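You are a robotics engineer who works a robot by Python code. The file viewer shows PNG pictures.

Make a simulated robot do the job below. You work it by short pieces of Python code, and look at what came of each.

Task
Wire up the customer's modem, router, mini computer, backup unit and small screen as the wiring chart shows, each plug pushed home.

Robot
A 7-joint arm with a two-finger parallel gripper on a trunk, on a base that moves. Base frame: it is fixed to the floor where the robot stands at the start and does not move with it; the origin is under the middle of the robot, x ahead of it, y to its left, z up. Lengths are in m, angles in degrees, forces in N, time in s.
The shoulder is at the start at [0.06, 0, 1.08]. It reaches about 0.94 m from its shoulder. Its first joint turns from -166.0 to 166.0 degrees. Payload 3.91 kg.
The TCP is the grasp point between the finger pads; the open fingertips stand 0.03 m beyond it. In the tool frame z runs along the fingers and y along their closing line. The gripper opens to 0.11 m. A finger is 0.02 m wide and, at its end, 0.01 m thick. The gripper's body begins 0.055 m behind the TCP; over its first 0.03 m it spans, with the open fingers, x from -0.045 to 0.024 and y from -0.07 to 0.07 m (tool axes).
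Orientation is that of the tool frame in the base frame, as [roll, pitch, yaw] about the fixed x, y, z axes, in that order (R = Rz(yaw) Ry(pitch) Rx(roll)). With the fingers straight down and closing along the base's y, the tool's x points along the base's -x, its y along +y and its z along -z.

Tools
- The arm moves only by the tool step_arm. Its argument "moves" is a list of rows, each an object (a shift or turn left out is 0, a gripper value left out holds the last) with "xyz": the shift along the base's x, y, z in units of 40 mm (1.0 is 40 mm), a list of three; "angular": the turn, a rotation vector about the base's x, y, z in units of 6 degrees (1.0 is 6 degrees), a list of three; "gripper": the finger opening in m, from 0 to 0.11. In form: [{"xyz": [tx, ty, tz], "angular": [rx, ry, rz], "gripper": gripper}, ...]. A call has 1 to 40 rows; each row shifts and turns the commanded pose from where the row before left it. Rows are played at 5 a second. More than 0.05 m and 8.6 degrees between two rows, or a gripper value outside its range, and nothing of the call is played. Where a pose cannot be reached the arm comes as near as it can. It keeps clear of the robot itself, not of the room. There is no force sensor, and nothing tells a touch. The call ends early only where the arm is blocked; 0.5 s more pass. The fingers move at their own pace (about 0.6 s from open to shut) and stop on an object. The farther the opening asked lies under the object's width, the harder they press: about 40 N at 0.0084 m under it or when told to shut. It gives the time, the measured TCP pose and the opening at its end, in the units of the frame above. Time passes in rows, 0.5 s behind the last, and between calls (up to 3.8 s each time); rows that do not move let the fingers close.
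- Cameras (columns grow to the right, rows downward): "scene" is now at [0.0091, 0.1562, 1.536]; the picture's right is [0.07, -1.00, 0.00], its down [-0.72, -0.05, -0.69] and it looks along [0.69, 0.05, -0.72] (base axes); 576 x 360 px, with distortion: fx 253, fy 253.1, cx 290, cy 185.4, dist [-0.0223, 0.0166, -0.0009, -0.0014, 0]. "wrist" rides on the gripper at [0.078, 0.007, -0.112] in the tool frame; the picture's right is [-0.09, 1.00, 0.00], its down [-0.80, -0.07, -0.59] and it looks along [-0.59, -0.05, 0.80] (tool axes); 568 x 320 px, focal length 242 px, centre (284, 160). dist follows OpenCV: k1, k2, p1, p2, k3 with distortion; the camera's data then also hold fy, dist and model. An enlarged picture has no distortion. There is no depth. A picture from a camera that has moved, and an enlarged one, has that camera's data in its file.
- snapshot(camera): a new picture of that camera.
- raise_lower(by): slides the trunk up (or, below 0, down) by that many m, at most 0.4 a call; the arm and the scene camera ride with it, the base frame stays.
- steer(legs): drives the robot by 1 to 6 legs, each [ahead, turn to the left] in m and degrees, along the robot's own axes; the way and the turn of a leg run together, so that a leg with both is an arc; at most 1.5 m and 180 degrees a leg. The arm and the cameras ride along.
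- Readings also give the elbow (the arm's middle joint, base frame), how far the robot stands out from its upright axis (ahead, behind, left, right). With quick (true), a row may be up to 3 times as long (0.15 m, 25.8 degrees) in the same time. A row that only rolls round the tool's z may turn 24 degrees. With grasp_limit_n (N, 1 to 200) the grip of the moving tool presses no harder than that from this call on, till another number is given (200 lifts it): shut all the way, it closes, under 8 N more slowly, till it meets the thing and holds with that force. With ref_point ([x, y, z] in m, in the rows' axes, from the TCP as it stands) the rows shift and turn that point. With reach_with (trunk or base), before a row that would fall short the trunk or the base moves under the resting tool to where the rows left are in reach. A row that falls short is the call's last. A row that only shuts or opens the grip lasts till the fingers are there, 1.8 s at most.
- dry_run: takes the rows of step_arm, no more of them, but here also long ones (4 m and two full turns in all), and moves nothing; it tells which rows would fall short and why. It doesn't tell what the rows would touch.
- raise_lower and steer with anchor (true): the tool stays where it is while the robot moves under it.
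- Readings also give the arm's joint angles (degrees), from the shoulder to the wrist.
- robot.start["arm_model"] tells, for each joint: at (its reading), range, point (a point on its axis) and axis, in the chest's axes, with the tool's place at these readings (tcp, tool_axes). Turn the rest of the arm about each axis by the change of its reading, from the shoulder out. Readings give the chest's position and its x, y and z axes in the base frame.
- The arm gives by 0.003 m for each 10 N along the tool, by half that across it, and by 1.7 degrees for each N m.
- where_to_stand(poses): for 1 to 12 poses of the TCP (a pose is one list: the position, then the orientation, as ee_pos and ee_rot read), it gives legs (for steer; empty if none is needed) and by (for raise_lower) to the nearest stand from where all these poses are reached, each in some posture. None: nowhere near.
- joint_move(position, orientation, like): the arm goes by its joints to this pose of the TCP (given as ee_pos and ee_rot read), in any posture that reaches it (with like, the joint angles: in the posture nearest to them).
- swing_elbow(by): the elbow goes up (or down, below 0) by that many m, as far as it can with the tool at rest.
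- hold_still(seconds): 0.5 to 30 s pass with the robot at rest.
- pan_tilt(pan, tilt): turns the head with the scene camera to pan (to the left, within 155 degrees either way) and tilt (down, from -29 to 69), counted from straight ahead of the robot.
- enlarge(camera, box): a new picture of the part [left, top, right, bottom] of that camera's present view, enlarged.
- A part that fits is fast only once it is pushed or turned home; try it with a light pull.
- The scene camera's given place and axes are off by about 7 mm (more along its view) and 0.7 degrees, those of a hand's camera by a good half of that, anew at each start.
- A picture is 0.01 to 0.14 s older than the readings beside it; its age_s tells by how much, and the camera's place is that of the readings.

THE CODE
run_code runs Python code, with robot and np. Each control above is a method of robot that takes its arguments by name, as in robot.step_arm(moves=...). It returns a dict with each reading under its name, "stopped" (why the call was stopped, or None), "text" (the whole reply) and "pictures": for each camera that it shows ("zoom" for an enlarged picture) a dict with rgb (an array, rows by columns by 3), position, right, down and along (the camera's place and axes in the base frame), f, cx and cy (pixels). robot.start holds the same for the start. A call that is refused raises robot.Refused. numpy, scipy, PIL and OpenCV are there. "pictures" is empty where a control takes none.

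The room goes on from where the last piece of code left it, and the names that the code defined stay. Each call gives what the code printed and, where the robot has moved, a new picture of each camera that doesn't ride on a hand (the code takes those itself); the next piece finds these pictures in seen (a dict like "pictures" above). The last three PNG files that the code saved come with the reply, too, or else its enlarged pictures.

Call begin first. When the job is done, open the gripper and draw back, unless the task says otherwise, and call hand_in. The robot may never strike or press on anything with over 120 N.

Request:
begin()

```text
The code runs in /workdir/runs/start0.
t: 0.0
ee_pos: [0.4559, -0.1674, 1.252]
ee_rot: [179.9, 0.0, 180.0]
gripper_width: 0.1099
joint angles: [25.3, 6.2, 2.7, 89.4, -0.3, 84.4, -22.5]
elbow: [0.1326, -0.034, 1.4545]
trunk travel left (down, up): [-0.525, 0.085]
robot x, y, heading: [-0.0029, -0.0023, 0.1]
stands out: [0.508, 0.25, 0.258, 0.258]
chest position: [-0.0001, -0.0013, 1.0794]
chest axes: [[1.0, 0.0, 0.0], [0.0, 1.0, 0.0], [0.0, 0.0, 1.0]]
head pan, tilt: [4.1, 46.4]
at 0 s; pictures: scene
```

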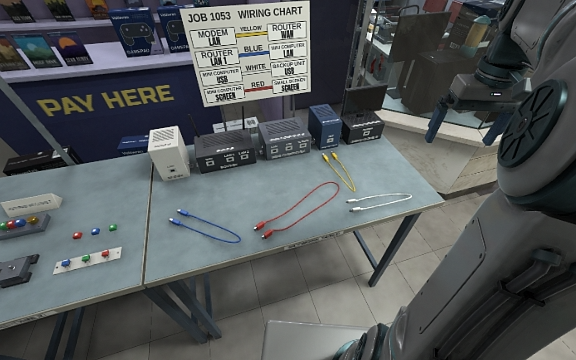

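```python
import numpy as np, cv2
from PIL import Image
print(robot.start.keys())
print(robot.start['arm_model'])
print({k:v for k,v in robot.start['pictures']['scene'].items() if k!='rgb'})
r1=robot.enlarge(camera='scene',box=[170,0,330,110])
r2=robot.enlarge(camera='scene',box=[140,100,270,190])
r3=robot.enlarge(camera='scene',box=[250,80,400,175])
print(r1['text'])
print({k:(v if k!='rgb' else v.shape) for k,v in r1['pictures']['zoom'].items()})
```

```text
dict_keys(['stopped', 'text', 't', 'ee_pos', 'ee_rot', 'gripper_width', 'joint angles', 'elbow', 'trunk travel left (down, up)', 'robot x, y, heading', 'stands out', 'chest position', 'chest axes', 'head pan, tilt', 'pictures', 'arm_model'])
{'at': [25.32, 6.18, 2.74, 89.42, -0.3, 84.4, -22.54], 'range': [[-164.0, 164.0], [-84.0, 118.0], [-147.0, 147.0], [2.0, 147.0], [-164.0, 164.0], [-115.0, 115.0], [-172.0, 172.0]], 'point': [[0.06, 0.0, -0.1599], [0.06, 0.0, 0.0001], [0.0711, -0.0053, 0.1134], [0.1316, -0.032, 0.3738], [0.2379, -0.0763, 0.4005], [0.4566, -0.1672, 0.3773], [0.4566, -0.1672, 0.3073]], 'axis': [[0.0, 0.0, -1.0], [0.4277, 0.9039, 0.0], [0.0973, -0.0461, 0.9942], [0.3842, 0.9232, 0.0052], [0.919, -0.3819, -0.0975], [0.3837, 0.9235, -0.0001], [0.0001, -0.0001, -1.0]], 'slides': [False, False, False, False, False, False, False], 'tcp': [0.4567, -0.1672, 0.1723], 'tool_axes': [[-1.0, 0.0004, -0.0001], [0.0004, 1.0, -0.0001], [0.0001, -0.0001, -1.0]]}
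{'position': array([0.0091, 0.1562, 1.536 ]), 'right': array([ 0.0716, -0.9974,  0.    ]), 'down': array([-0.7227, -0.0519, -0.6892]), 'along': array([ 0.6874,  0.0493, -0.7246]), 'f': 253.0, 'cx': 290.0, 'cy': 185.4, 'fy': 253.1, 'dist': array([-0.0223,  0.0166, -0.0009, -0.0014,  0.    ]), 'model': 'radial', 'age_s': 0.094}
3.23 times; it has an f, cx and cy of its own
{'position': array([0.0091, 0.1562, 1.536 ]), 'right': array([ 0.0716, -0.9974,  0.    ]), 'down': array([-0.7227, -0.0519, -0.6892]), 'along': array([ 0.6874,  0.0493, -0.7246]), 'f': 817.6, 'cx': 417.1, 'cy': 602.1, 'age_s': 0.094, 'rgb': (358, 576, 3)}
at 0 s; pictures: 002_zoom.png, 003_zoom.png, 004_zoom.png
```

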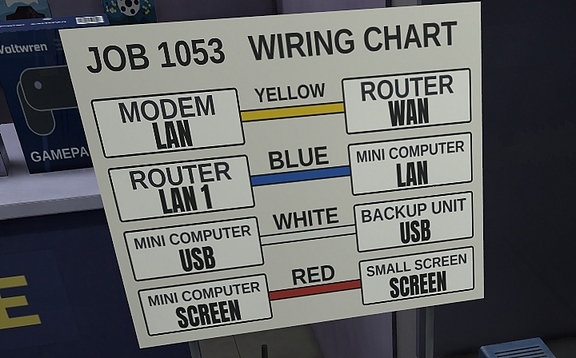

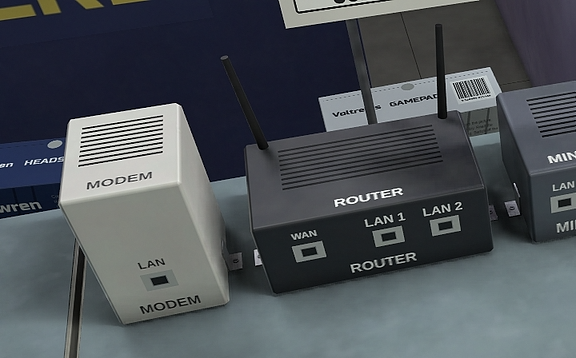

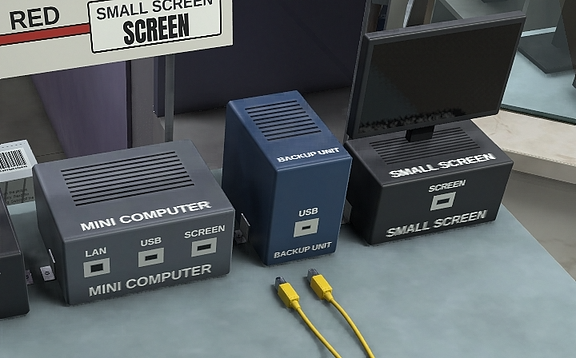

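```python
r1=robot.enlarge(camera='scene',box=[160,190,256,250])
r2=robot.enlarge(camera='scene',box=[245,175,345,245])
r3=robot.enlarge(camera='scene',box=[310,140,420,220])
```

```text
at 0 s; pictures: 005_zoom.png, 006_zoom.png, 007_zoom.png
```

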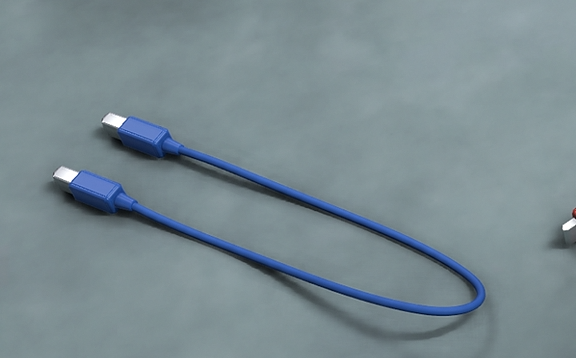

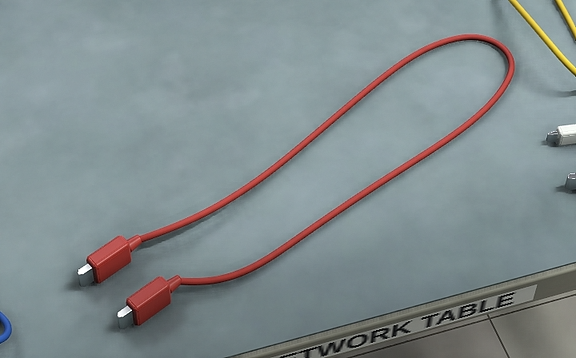

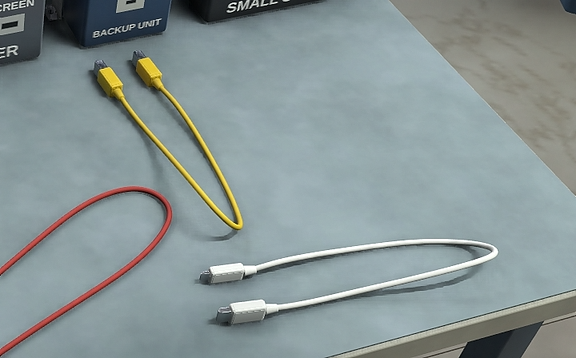

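```python
from scipy.spatial.transform import Rotation as Rot
import pickle, time
def ray(p,u,v):
    if 'dist' in p and p['dist'] is not None:
        K=np.array([[p['f'],0,p['cx']],[0,p.get('fy',p['f']),p['cy']],[0,0,1]])
        x,y=cv2.undistortPoints(np.array([[[u,v]]],float),K,np.array(p['dist']))[0,0]
    else:
        x=(u-p['cx'])/p['f']; y=(v-p['cy'])/p['f']
    d=np.array(p['along'])+x*np.array(p['right'])+y*np.array(p['down'])
    return np.array(p['position']), d/np.linalg.norm(d)
def onz(p,u,v,z):
    o,d=ray(p,u,v); return o+d*(z-o[2])/d[2]
def proj(p,X):
    X=np.array(X,float)-np.array(p['position'])
    c=np.array([X@p['right'],X@p['down'],X@p['along']])
    x,y=c[0]/c[2],c[1]/c[2]
    if 'dist' in p and p['dist'] is not None:
        k1,k2,p1,p2,k3=p['dist']; r2=x*x+y*y
        s=1+k1*r2+k2*r2*r2+k3*r2**3
        x,y=x*s+2*p1*x*y+p2*(r2+2*x*x), y*s+p1*(r2+2*y*y)+2*p2*x*y
    return np.array([p['cx']+p['f']*x,p['cy']+p.get('fy',p['f'])*y])
def tri(obs):
    A=np.zeros((3,3));b=np.zeros(3)
    for p,u,v in obs:
        o,d=ray(p,u,v);M=np.eye(3)-np.outer(d,d);A+=M;b+=M@o
    X=np.linalg.solve(A,b)
    return X,[np.round(proj(p,X)-[u,v],1) for p,u,v in obs]
def save(p,name,s=1):
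    im=Image.fromarray(p['rgb'] if isinstance(p,dict) else p)
    if s!=1: im=im.resize((int(im.width*s),int(im.height*s)),Image.LANCZOS)
    im.save(name)
np.set_printoptions(precision=4,suppress=True,linewidth=150)
S0=robot.start['pictures']['scene']
w=robot.snapshot(camera='wrist')
print(w['text']); W0=w['pictures']['wrist']
print({k:v for k,v in W0.items() if k!='rgb'})
save(W0,'w.png',2)
for z in (0.7,0.75,0.8,0.85,0.9):
    print(z,onz(S0,163,180,z),onz(S0,383,137,z),onz(S0,443,203,z),onz(S0,143,287,z))
```

```text
taken
{'position': array([ 0.3785, -0.1612,  1.3654]), 'right': array([0.0859, 0.9963, 0.0012]), 'down': array([ 0.8011, -0.0698,  0.5944]), 'along': array([ 0.5923, -0.0501, -0.8042]), 'f': 241.6, 'cx': 284.0, 'cy': 160.0, 'age_s': 0.076}
0.7 [0.7941 0.8065 0.7   ] [ 1.2122 -0.28    0.7   ] [ 0.7446 -0.4524  0.7   ] [0.3036 0.6651 0.7   ]
0.75 [0.7471 0.7676 0.75  ] [ 1.1402 -0.2539  0.75  ] [ 0.7006 -0.416   0.75  ] [0.2859 0.6346 0.75  ]
0.8 [0.7002 0.7287 0.8   ] [ 1.0683 -0.2279  0.8   ] [ 0.6566 -0.3796  0.8   ] [0.2683 0.6042 0.8   ]
0.85 [0.6532 0.6898 0.85  ] [ 0.9963 -0.2018  0.85  ] [ 0.6126 -0.3432  0.85  ] [0.2507 0.5738 0.85  ]
0.9 [0.6063 0.6509 0.9   ] [ 0.9244 -0.1757  0.9   ] [ 0.5686 -0.3068  0.9   ] [0.2331 0.5433 0.9   ]
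at 0 s; pictures: w.png
```

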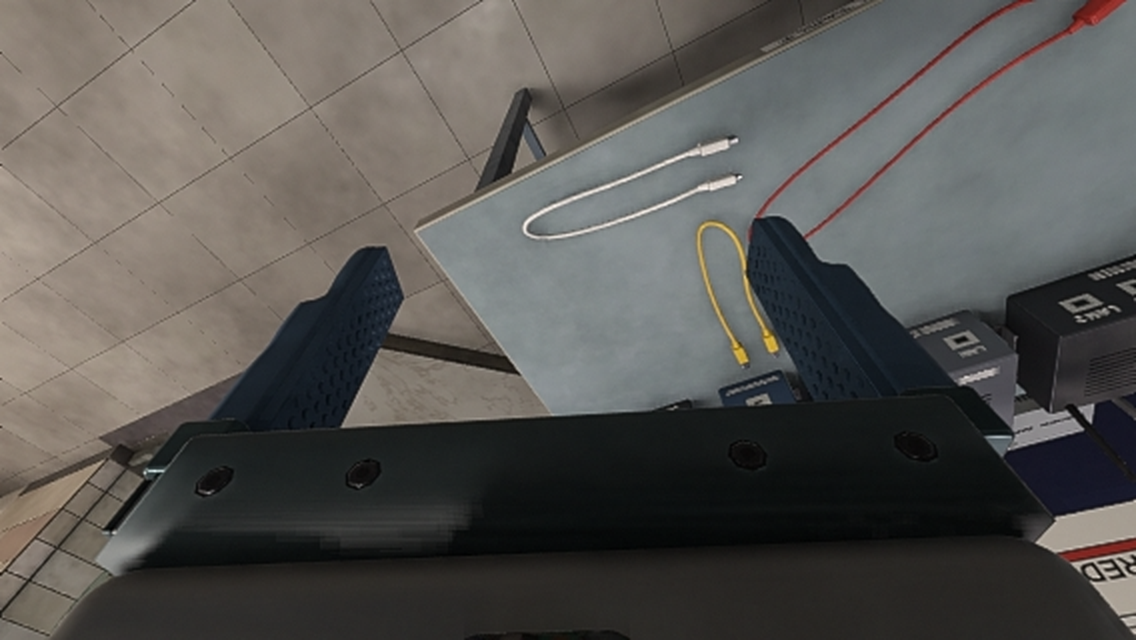

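```python
Z3=r3['pictures']['zoom']
print(tri([(S0,444,202),(W0,415/2,231/2)]))
print(tri([(Z3,228,273),(W0,718/2,183/2)]))
print(tri([(Z3,248,311),(W0,715/2,147/2)]))
print(tri([(Z3,150,72),(W0,740/2,355/2)]))
print(tri([(Z3,111,82),(W0,771/2,344/2)]))
z=0.8
for n,(u,v) in dict(modemL=(163,180),modemR=(190,175),routerL=(201,173),routerR=(257,162),miniL=(268,159),miniR=(310,152),bkL=(320,150),bkR=(338,146),scL=(347,143),scR=(381,137),c1=(444,202),c2=(143,287),c3=(152,163)).items():
    print(n,onz(S0,u,v,z))
```

```text
(array([ 0.6212, -0.3587,  0.842 ]), [array([1.6, 0.8]), array([2.2, 1.2])])
(array([ 0.5803, -0.0173,  0.8692]), [array([1.6, 2.4]), array([0.6, 0.8])])
(array([ 0.5392, -0.0264,  0.8762]), [array([1.2, 1.6]), array([0.4, 0.5])])
(array([0.819 , 0.0325, 0.8717]), [array([-0.3, -1.1]), array([-0.2, -0.4])])
(array([0.7999, 0.069 , 0.8745]), [array([-0.5, -1.9]), array([-0.3, -0.6])])
modemL [0.7002 0.7287 0.8   ]
modemR [0.7371 0.6278 0.8   ]
routerL [0.7522 0.5856 0.8   ]
routerR [0.8386 0.3613 0.8   ]
miniL [0.8622 0.3157 0.8   ]
miniR [0.925  0.1298 0.8   ]
bkL [0.943  0.0837 0.8   ]
bkR [ 0.9794 -0.0015  0.8   ]
scL [ 1.006 -0.046  0.8  ]
scR [ 1.0675 -0.2179  0.8   ]
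c1 [ 0.6619 -0.3851  0.8   ]
c2 [0.2683 0.6042 0.8   ]
c3 [0.7991 0.8211 0.8   ]
at 0 s; pictures: none, as the robot has not moved
```

```python
r=robot.steer(legs=[[0,21]])
print(r['text'])
r=robot.pan_tilt(pan=-5,tilt=48)
print(r['text'])
```

```text
t: 1.7
ee_pos: [0.4854, 0.0075, 1.2529]
ee_rot: [-180.0, 0.0, -159.1]
gripper_width: 0.1099
joint angles: [25.3, 6.2, 2.7, 89.4, -0.3, 84.4, -22.5]
elbow: [0.1341, 0.0183, 1.4586]
trunk travel left (down, up): [-0.525, 0.085]
robot x, y, heading: [0.0001, -0.0036, 21.1]
stands out: [0.508, 0.258, 0.258, 0.258]
chest position: [-0.0001, -0.0013, 1.0794]
chest axes: [[0.9339, 0.3574, -0.0001], [-0.3574, 0.9339, 0.0], [0.0, 0.0001, 1.0]]
head pan, tilt: [4.1, 46.4]
t: 2.8
ee_pos: [0.4854, 0.0074, 1.2528]
ee_rot: [-180.0, 0.0, -159.1]
gripper_width: 0.1099
joint angles: [25.3, 6.2, 2.7, 89.4, -0.3, 84.4, -22.5]
elbow: [0.1341, 0.0183, 1.4586]
trunk travel left (down, up): [-0.525, 0.085]
robot x, y, heading: [0.0001, -0.0036, 21.1]
stands out: [0.508, 0.258, 0.258, 0.258]
chest position: [-0.0001, -0.0013, 1.0794]
chest axes: [[0.9342, 0.3568, 0.0], [-0.3568, 0.9342, 0.0], [0.0, 0.0, 1.0]]
head pan, tilt: [-5.0, 48.1]
at 3 s; pictures: scene
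```

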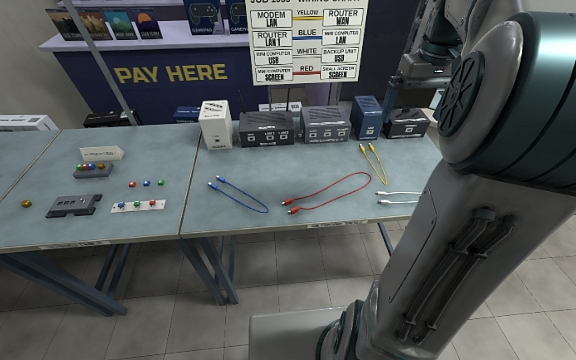

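```python
TH=21.0
def Rz(d): return Rot.from_euler('z',d,degrees=True).as_matrix()
def Ry(d): return Rot.from_euler('y',d,degrees=True).as_matrix()
def Rx(d): return Rot.from_euler('x',d,degrees=True).as_matrix()
def T2B(p): return Rz(TH)@np.array(p,float)
def B2T(p): return Rz(-TH)@np.array(p,float)
R0=np.diag([-1.,1,-1])
def ori(psi,phi,roll=0):  # heading in the table frame, tilt forward, roll about heading
    return Rz(TH+psi)@Rx(roll)@Ry(-phi)@R0
def eul(R): return Rot.from_matrix(R).as_euler('xyz',degrees=True)
def mat(e): return Rot.from_euler('xyz',e,degrees=True).as_matrix()
ST={}
def upd(r):
    if 'ee_pos' in r:
        ST['p']=np.array(r['ee_pos']);ST['R']=mat(r['ee_rot']);ST['g']=r['gripper_width'];ST['q']=r['joint angles'];ST['r']=r
    return r
upd(r)
def rows_to(p0,Ra,p1,Rb,step=0.03,astep=6,g=None):
    d=np.array(p1)-p0; rv=Rot.from_matrix(Rb@Ra.T).as_rotvec(degrees=True)
    n=max(1,int(np.ceil(max(np.linalg.norm(d)/step,np.linalg.norm(rv)/astep))))
    rows=[]
    for i in range(n):
        row={'xyz':(d/n/0.04).tolist(),'angular':(rv/n/6).tolist()}
        if g is not None: row['gripper']=g
        rows.append(row)
    return rows
def show():
    r=ST['r']
    print('T pos',B2T(ST['p']),'rot',r['ee_rot'],'g',ST['g'],'q',ST['q'],'stop',r['stopped'],'t',r['t'])
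def go(pT,R=None,step=0.03,astep=6,g=None,quiet=False,**kw):
    R=ST['R'] if R is None else R
    rows=rows_to(ST['p'],ST['R'],T2B(pT),R,step,astep,g)
    for i in range(0,len(rows),40):
        r=upd(robot.step_arm(moves=rows[i:i+40],**kw))
        if r['stopped']: print('STOPPED',r['text']); break
    if not quiet:
        show(); print('  err mm',(B2T(ST['p'])-pT)*1000,'deg',Rot.from_matrix(ST['R']@R.T).as_rotvec(degrees=True))
    return r
def dry(pT,R,step=0.03,astep=6):
    rows=rows_to(ST['p'],ST['R'],T2B(pT),R,step,astep)
    if len(rows)>40: rows=rows_to(ST['p'],ST['R'],T2B(pT),R,step*3,astep*3)
    return robot.dry_run(moves=rows)
LOG=[]
def wsnap(name=None,s=2):
    p=robot.snapshot(camera='wrist')['pictures']['wrist']; p['ee']=(ST['p'].copy(),ST['R'].copy()); LOG.append(p)
    if name: save(p,name,s)
    return p
def wzoom(box,name=None,s=1,cam='wrist'):
    p=robot.enlarge(camera=cam,box=[float(x) for x in box])['pictures']['zoom']; p['ee']=(ST['p'].copy(),ST['R'].copy()); LOG.append(p)
    if name: save(p,name,s)
    return p
S1=seen['scene']
for n,(u,v) in dict(b1=(219,178),b2=(211,186),r1=(288,201),r2=(294,210),y1=(362,148),y2=(372,147),w1=(381,193),w2=(383,202),modem=(221,150),scr=(408,137),edge1=(181,233),edge2=(400,216)).items():
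    print(n,B2T(onz(S1,u,v,0.865)))
print(dry([0.55,0.2,1.10],ori(0,0))['text'])
```

```text
b1 [0.6652 0.3437 0.865 ]
b2 [0.6281 0.3682 0.865 ]
r1 [0.5362 0.1019 0.865 ]
r2 [0.4971 0.0855 0.865 ]
y1 [ 0.7849 -0.2244  0.865 ]
y2 [ 0.7876 -0.2675  0.865 ]
w1 [ 0.5422 -0.2227  0.865 ]
w2 [ 0.5029 -0.2164  0.865 ]
modem [0.8236 0.3509 0.865 ]
scr [ 0.8396 -0.444   0.865 ]
edge1 [0.4413 0.4369 0.865 ]
edge2 [ 0.4421 -0.2522  0.865 ]
every row is in reach
at 3 s; pictures: scene
```

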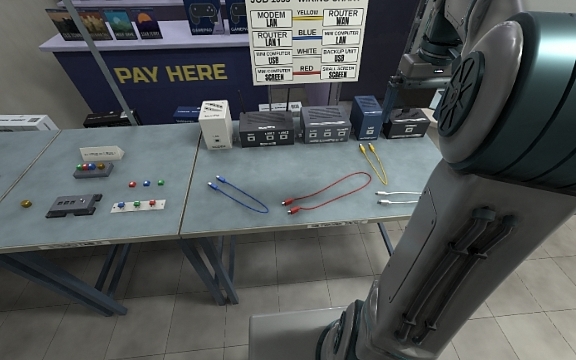

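```python
go([0.56,0.09,1.15],ori(0,0))
go([0.56,0.09,1.00],ori(0,0))
Wa=wsnap('w.png')
```

```text
T pos [0.5603 0.0884 1.1495] rot [-179.9, -0.1, -159.1] g 0.1099 q [0.5, 20.2, 14.3, 88.0, -5.2, 72.5, 14.5] stop None t 5.3
  err mm [ 0.2871 -1.6187 -0.5   ] deg [-0.1291  0.0576 -0.0999]
T pos [0.56   0.091  1.0011] rot [-180.0, 0.0, -159.1] g 0.1099 q [-0.9, 28.8, 12.4, 100.9, -7.6, 51.2, 16.6] stop None t 6.7
  err mm [-0.009   0.9586  1.1   ] deg [-0.  -0.  -0.1]
at 7 s; pictures: scene, w.png
```

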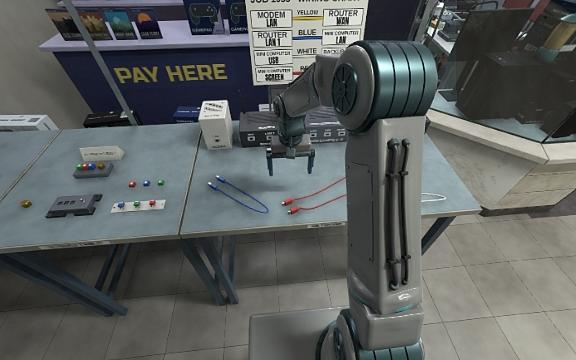

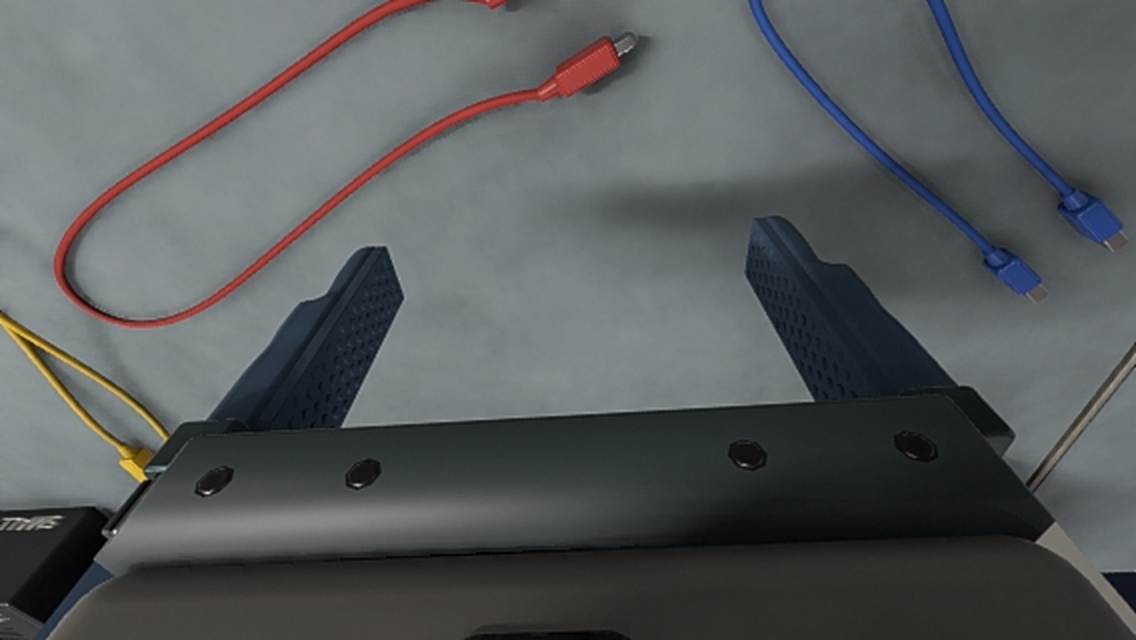

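```python
go([0.50,0.09,0.96],ori(0,0))
Wb=wsnap('w.png')
for X in ([0.536,0.102,0.87],[0.497,0.0855,0.87]):
    u,v=proj(Wb,T2B(X)); print(u,v)
u,v=proj(Wb,T2B([0.517,0.094,0.87]))
Zb=wzoom([u-71,v-40,u+71,v+40],'z.png',2)
print(Zb['rgb'].shape)
```

```text
T pos [0.5009 0.0889 0.9585] rot [-180.0, 0.0, -159.1] g 0.1099 q [-1.7, 25.7, 12.0, 114.8, -8.1, 40.2, 18.8] stop None t 7.8
  err mm [ 0.9259 -1.1119 -1.5   ] deg [-0.  -0.  -0.1]
300.86638489412576 128.32239898647836
279.2140756413519 89.58920382676914
(320, 568, 3)
at 8 s; pictures: scene, w.png, z.png
```

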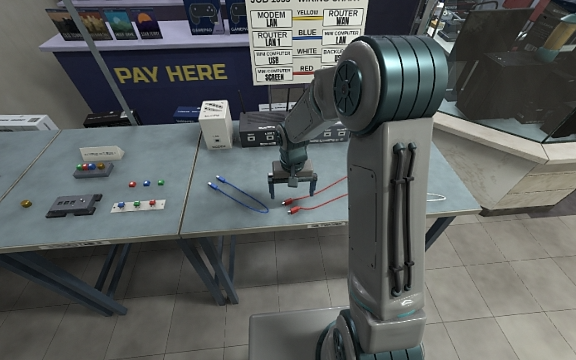

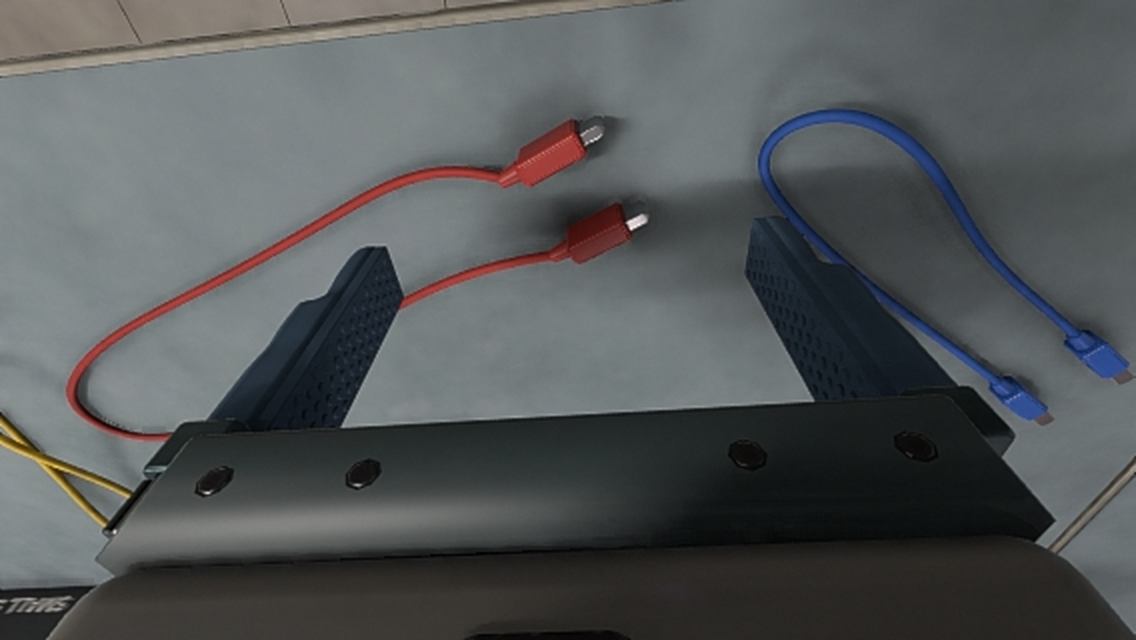

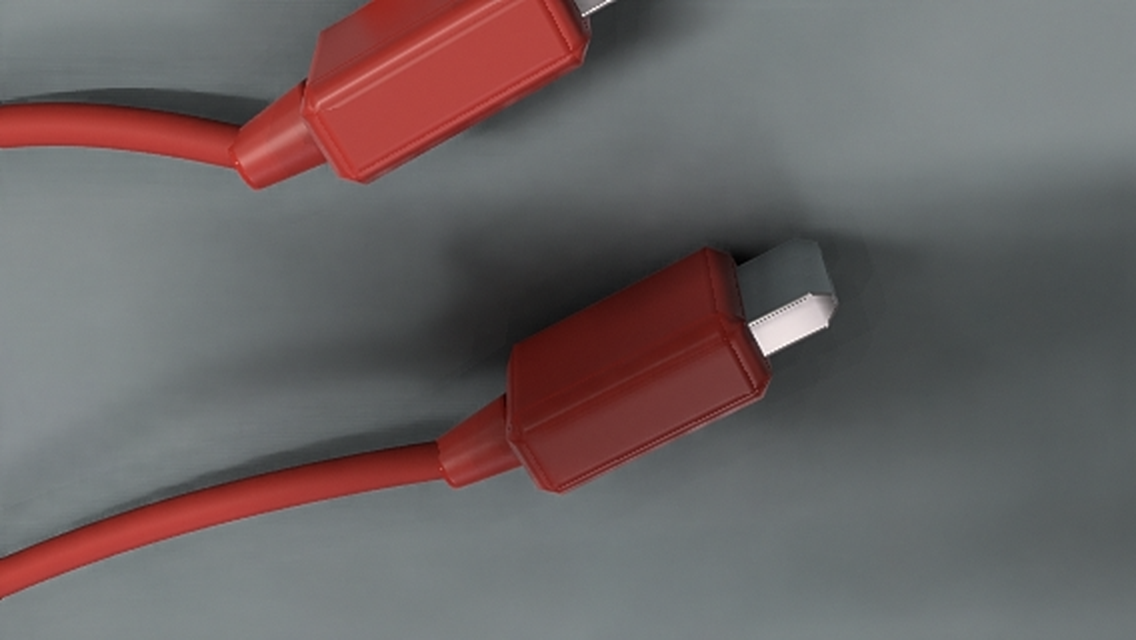

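```python
def zoomat(X,half=48,name=None,s=2,p=None):
    p=p or wsnap()
    u,v=proj(p,T2B(X)); h=half*320/568
    u=np.clip(u,half,568-half); v=np.clip(v,h,320-h)
    return wzoom([u-half,v-h,u+half,v+h],name,s)
Zb2=wzoom([240,50,340,106],'z0.png',2)
go([0.56,0.2,1.00],ori(20,0),quiet=True)
go([0.63,0.34,0.96],ori(45,0))
Wc=wsnap('w.png')
Zc=zoomat([0.645,0.355,0.87],80,'z.png',p=Wc)
```

```text
T pos [0.6295 0.3398 0.9593] rot [-179.9, 0.0, -114.0] g 0.1099 q [-20.3, 55.3, 22.1, 60.8, -19.7, 67.2, -3.7] stop None t 10.9
  err mm [-0.5228 -0.2162 -0.7   ] deg [-0.0407 -0.0914  0.    ]
at 11 s; pictures: scene, z0.png, w.png, z.png
```

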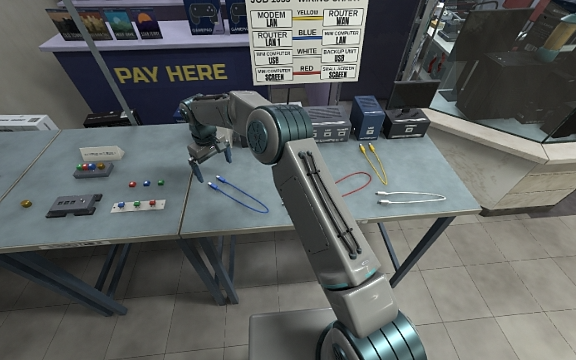

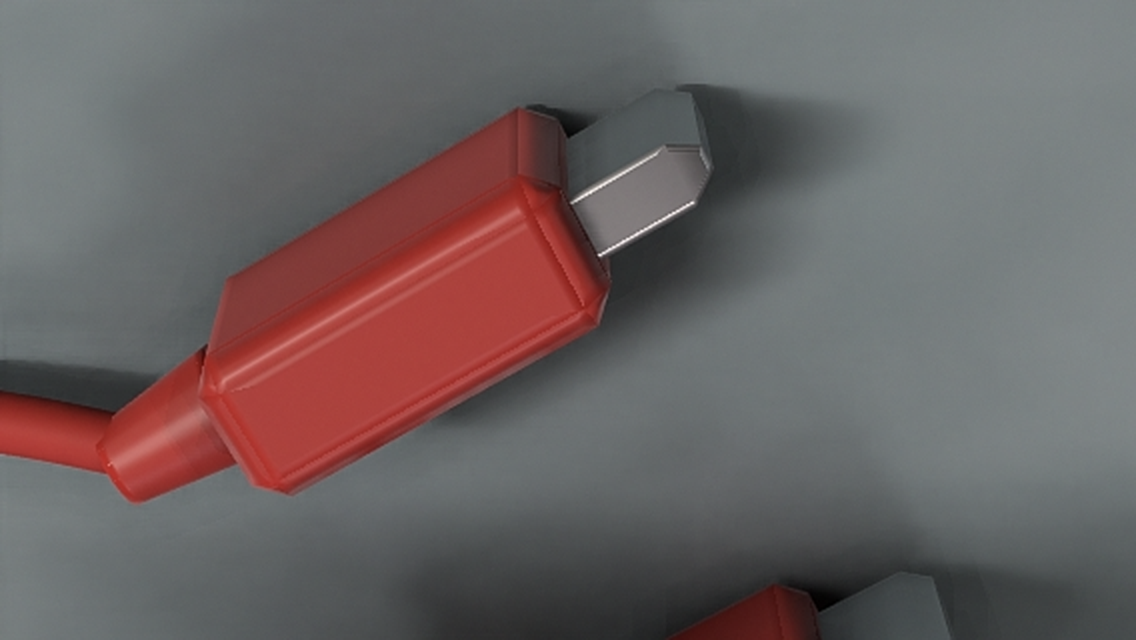

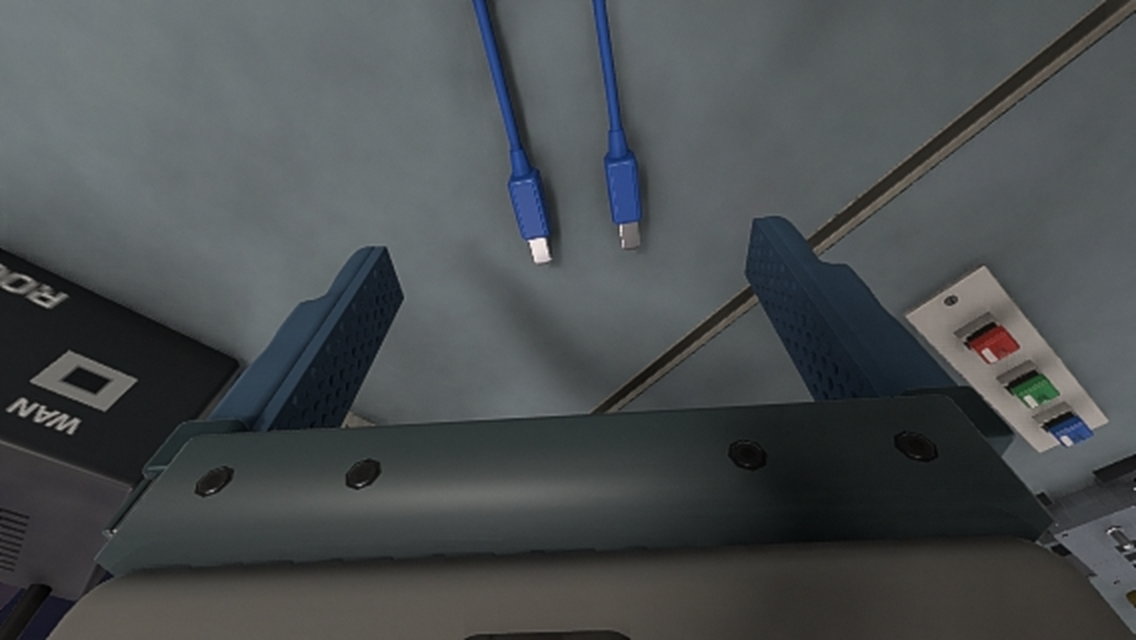

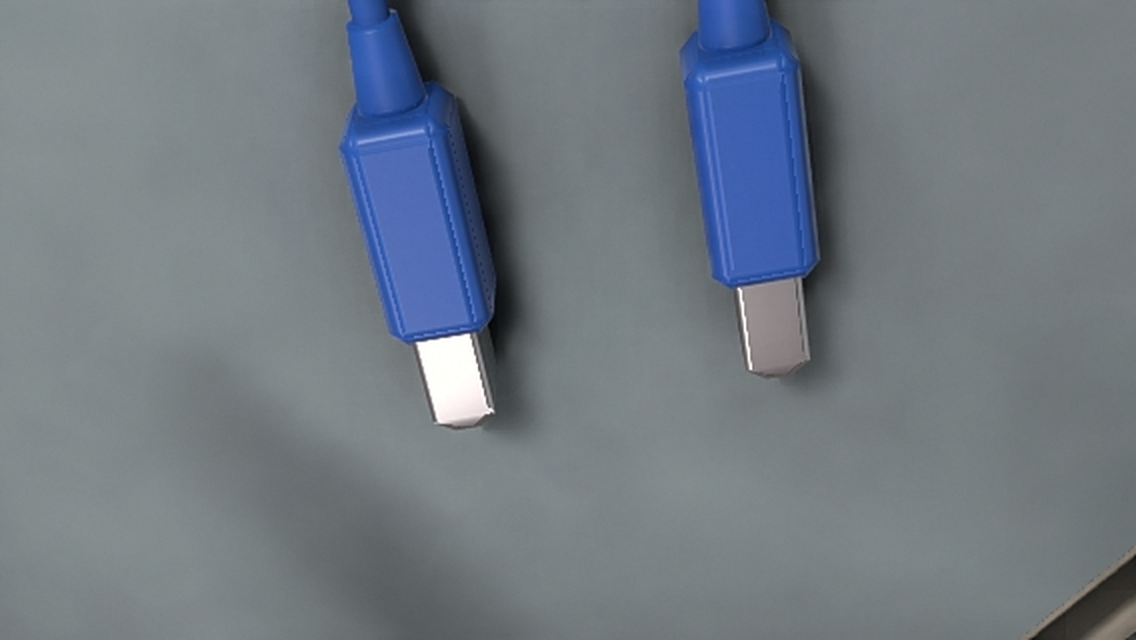

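```python
go([0.66,0.35,0.98],ori(0,30),quiet=True)
go([0.72,0.30,0.96],ori(0,30))
Wd=wsnap('w.png')
```

```text
T pos [0.7217 0.3013 0.9594] rot [-179.7, 29.6, -158.7] g 0.1099 q [-28.8, 50.8, -0.7, 71.0, -24.0, 34.0, 45.3] stop None t 14.4
  err mm [ 1.7027  1.2755 -0.6   ] deg [-0.3871  0.2791  0.1509]
at 14 s; pictures: scene, w.png
```

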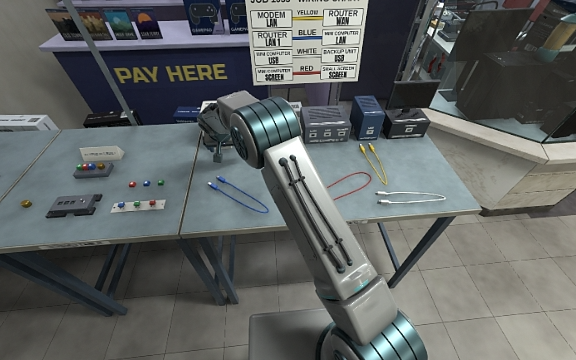

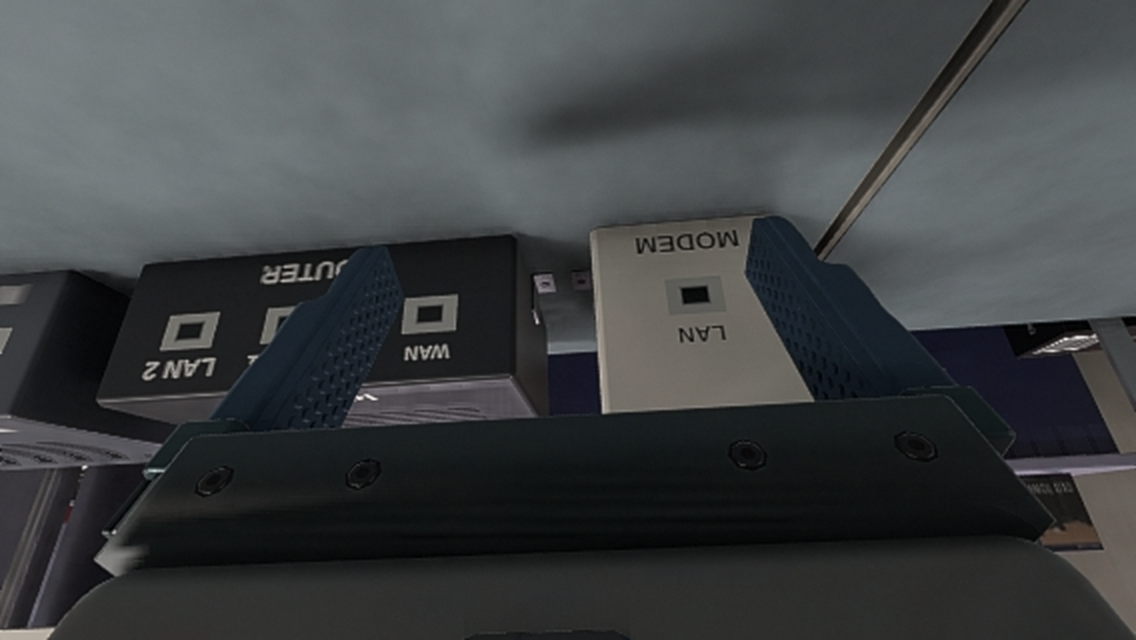

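```python
def zbox(u,v,half=48,name=None,s=2):
    h=half*320/568
    u=np.clip(u,half,568-half); v=np.clip(v,h,320-h)
    return wzoom([u-half,v-h,u+half,v+h],name,s)
Zd1=zbox(347,147,47,'z1.png'); Zd2=zbox(215,157,47,'z2.png'); Zd3=zbox(96,166,47,'z3.png')
```

```text
at 14 s; pictures: z1.png, z2.png, z3.png
```

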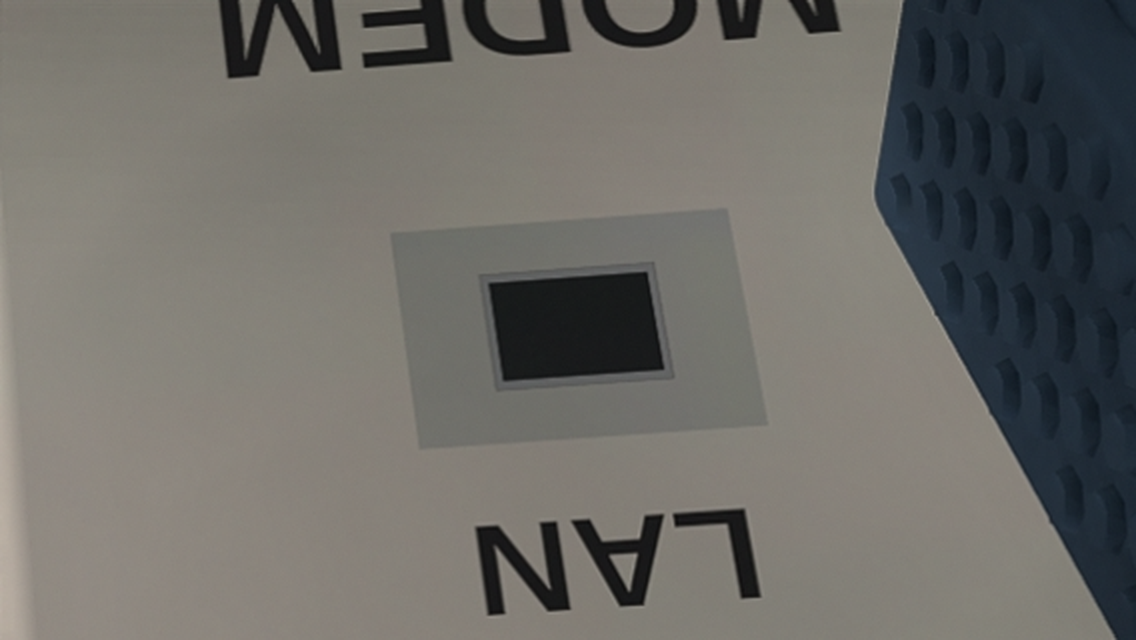

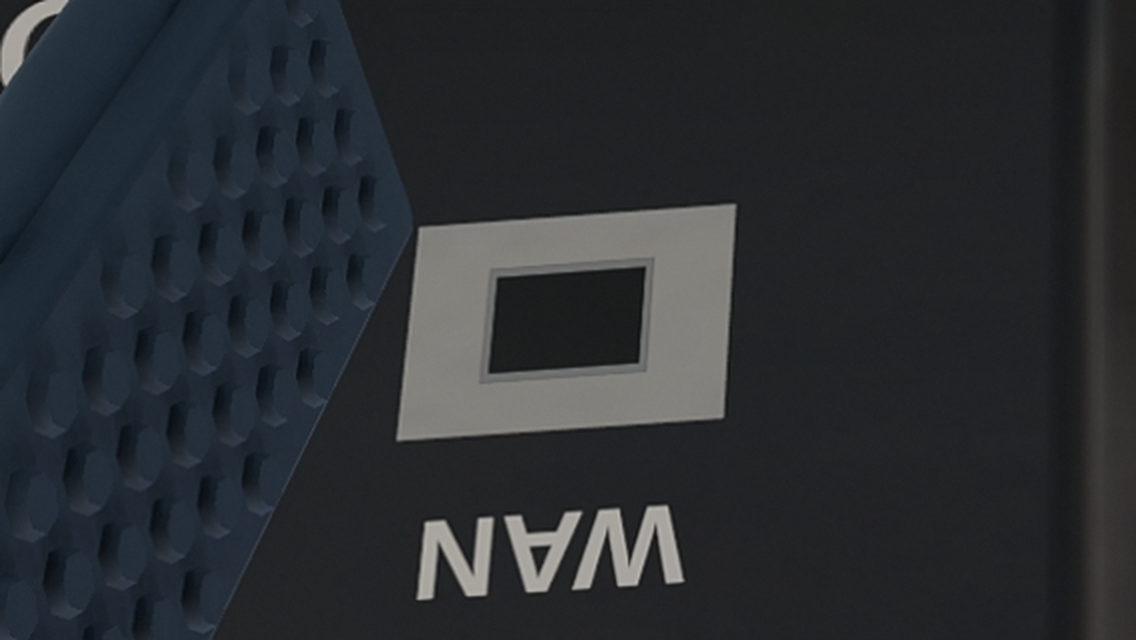

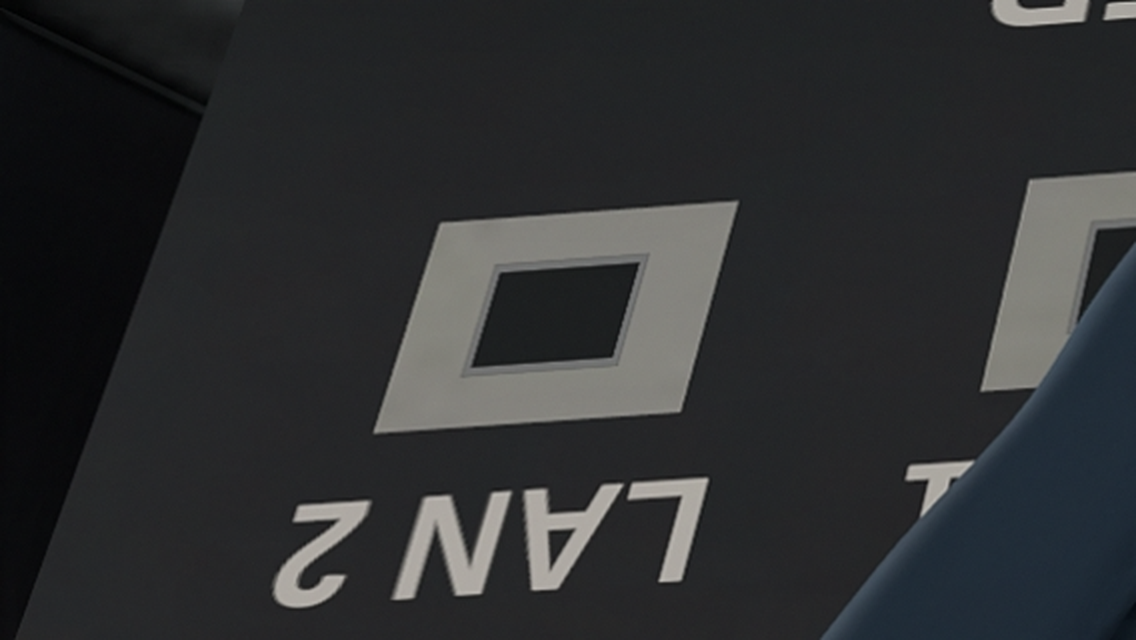

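```python
from scipy import ndimage as ndi
def gray(p): return p['rgb'].astype(float).mean(2)
def edge_fit(G,a,b,rad=3,sign=0,trim=0.15,n=30):
    a=np.array(a,float);b=np.array(b,float);t=(b-a)/np.linalg.norm(b-a);nn=np.array([-t[1],t[0]])
    s=np.arange(-rad,rad+0.01,0.25);pts=[]
    for k in np.linspace(trim,1-trim,n):
        c=a+(b-a)*k; P=c[None]+s[:,None]*nn[None]
        if P[:,0].min()<1 or P[:,1].min()<1 or P[:,0].max()>G.shape[1]-2 or P[:,1].max()>G.shape[0]-2: continue
        v=ndi.map_coordinates(G,[P[:,1],P[:,0]],order=1); g=ndi.gaussian_filter1d(v,2,order=1,mode='nearest')
        g=np.abs(g) if sign==0 else g*sign
        i=np.argmax(g)
        if g[i]<=0.3: continue
        lo=max(0,i-5);hi=min(len(s),i+6);w=np.clip(g[lo:hi]-0.5*g[i],0,None)
        pts.append(c+nn*(s[lo:hi]@w/w.sum()))
    pts=np.array(pts)
    if len(pts)<5: return None
    vx,vy,x0,y0=cv2.fitLine(pts.astype(np.float32),cv2.DIST_HUBER,0.2,0.001,0.001).ravel()
    res=(pts-[x0,y0])@np.array([-vy,vx])
    return np.array([x0,y0],float),np.array([vx,vy],float),np.median(np.abs(res)),pts
def isect(l1,l2):
    t=np.linalg.solve(np.array([l1[1],-l2[1]]).T,l2[0]-l1[0]); return l1[0]+t[0]*l1[1]
def quad_refine(G,Q,inside_bright,rad=3):
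    Q=np.array(Q,float)
    for it in range(2):
        c=Q.mean(0);L=[]
        for i in range(4):
            a,b=Q[i],Q[(i+1)%4];t=b-a;nn=np.array([-t[1],t[0]])
            inward=np.sign(nn@(c-a))
            L.append(edge_fit(G,a,b,rad,sign=0 if inside_bright is None else inward*(1 if inside_bright else -1)))
        if any(l is None for l in L): return None,9
        Q=np.array([isect(L[i-1],L[i]) for i in range(4)]); rad=2
    return Q,max(l[2] for l in L)
def order(Q):
    c=Q.mean(0);a=np.arctan2(Q[:,1]-c[1],Q[:,0]-c[0]);return Q[np.argsort(a)]   # TL,TR,BR,BL in the picture
def find_hole(p,uv=None):
    G=cv2.GaussianBlur(gray(p),(0,0),0.7);uv=np.array(uv if uv is not None else [284,160],float)
    best=None
    for th in (45,55,65,75,35):
        lab,n=ndi.label(G<th)
        for i,sl in enumerate(ndi.find_objects(lab)):
            m=(lab[sl]==i+1);A=m.sum()
            if A<150 or A>40000 or sl[0].start==0 or sl[1].start==0 or sl[0].stop==G.shape[0] or sl[1].stop==G.shape[1]: continue
            cs,_=cv2.findContours((lab==i+1).astype(np.uint8),cv2.RETR_EXTERNAL,cv2.CHAIN_APPROX_NONE)
            ap=cv2.approxPolyDP(cs[0],0.03*cv2.arcLength(cs[0],True),True)[:,0].astype(float)
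            if len(ap)!=4 or not 0.85<A/max(cv2.contourArea(ap.astype(np.float32)),1)<1.25: continue
            d=np.linalg.norm(ap.mean(0)-uv)
            if best is None or d<best[0]-3: best=(d,order(ap))
    if best is None: return None,9
    return quad_refine(gray(p),best[1],False,2.5)
for Z in (Zd1,Zd2,Zd3):
    Q,e=find_hole(Z); print(Q*2,e)
    for q in Q:
        o,d=ray(Z,*q);o=B2T(o);d=B2T(d);print('   ',o+d*(0.83-o[0])/d[0])
print({k:v for k,v in Zd1.items() if k!='rgb'})
```

```text
[[487.5523 282.1683]
 [646.1405 270.7825]
 [663.4659 368.81  ]
 [502.2319 380.3115]] 0.07459962686289182
    [0.83   0.3541 0.9019]
    [0.83   0.3679 0.9018]
    [0.83   0.3679 0.9114]
    [0.83   0.3541 0.9115]
[[496.1395 276.5088]
 [644.8896 265.5656]
 [637.9862 362.4288]
 [487.2894 372.7544]] 0.08601205786827876
    [0.83   0.2123 0.9026]
    [0.83   0.226  0.9026]
    [0.83   0.226  0.9121]
    [0.83   0.2124 0.9121]
[[499.1621 271.4702]
 [638.8174 261.524 ]
 [611.7772 356.7044]
 [469.8929 366.6514]] 0.05478375413956556
    [0.83   0.0772 0.9033]
    [0.83   0.0906 0.9033]
    [0.83   0.0907 0.9127]
    [0.83   0.0772 0.9128]
{'position': array([0.4491, 0.501 , 1.019 ]), 'right': array([-0.2884,  0.9567,  0.0386]), 'down': array([0.3986, 0.0834, 0.9133]), 'along': array([ 0.8706,  0.2788, -0.4054]), 'f': 1458.8, 'cx': -96.4, 'cy': 238.5, 'age_s': 0.097, 'ee': (array([0.5658, 0.5399, 0.9594]), array([[-0.8101, -0.3608,  0.4621],
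       [-0.3158,  0.9326,  0.1745],
       [-0.4939, -0.0046, -0.8695]]))}
at 14 s; pictures: none, as the robot has not moved
```

```python
OBS=[]
for n,Z in (('modem',Zd1),('wan',Zd2),('lan2',Zd3)):
    OBS.append((n,Z,find_hole(Z)[0]))
go([0.71,0.08,0.97],ori(0,30))
We=wsnap('w1.png')
go([0.71,-0.14,0.97],ori(0,30))
Wf=wsnap('w2.png')
go([0.71,-0.36,0.97],ori(0,30))
Wg=wsnap('w3.png')
```

```text
T pos [0.7087 0.0797 0.9699] rot [179.8, 30.4, -158.9] g 0.1099 q [-3.6, 38.6, 6.6, 93.7, -23.7, 19.0, 27.9] stop None t 16.5
  err mm [-1.2622 -0.2949 -0.1   ] deg [ 0.305  -0.3112  0.2006]
T pos [ 0.7107 -0.1399  0.97  ] rot [-179.8, 29.7, -159.2] g 0.1099 q [30.1, 42.6, 23.7, 89.9, -21.8, 22.1, 2.1] stop None t 18.7
  err mm [0.6765 0.126  0.    ] deg [-0.2691  0.2184 -0.2995]
T pos [ 0.7104 -0.3596  0.9692] rot [179.7, 29.8, -158.9] g 0.1099 q [50.2, 58.1, 34.7, 63.8, -18.2, 38.9, -25.2] stop None t 20.7
  err mm [ 0.4254  0.4234 -0.8   ] deg [0.1709 0.2801 0.2495]
at 21 s; pictures: scene, w1.png, w2.png, w3.png
```

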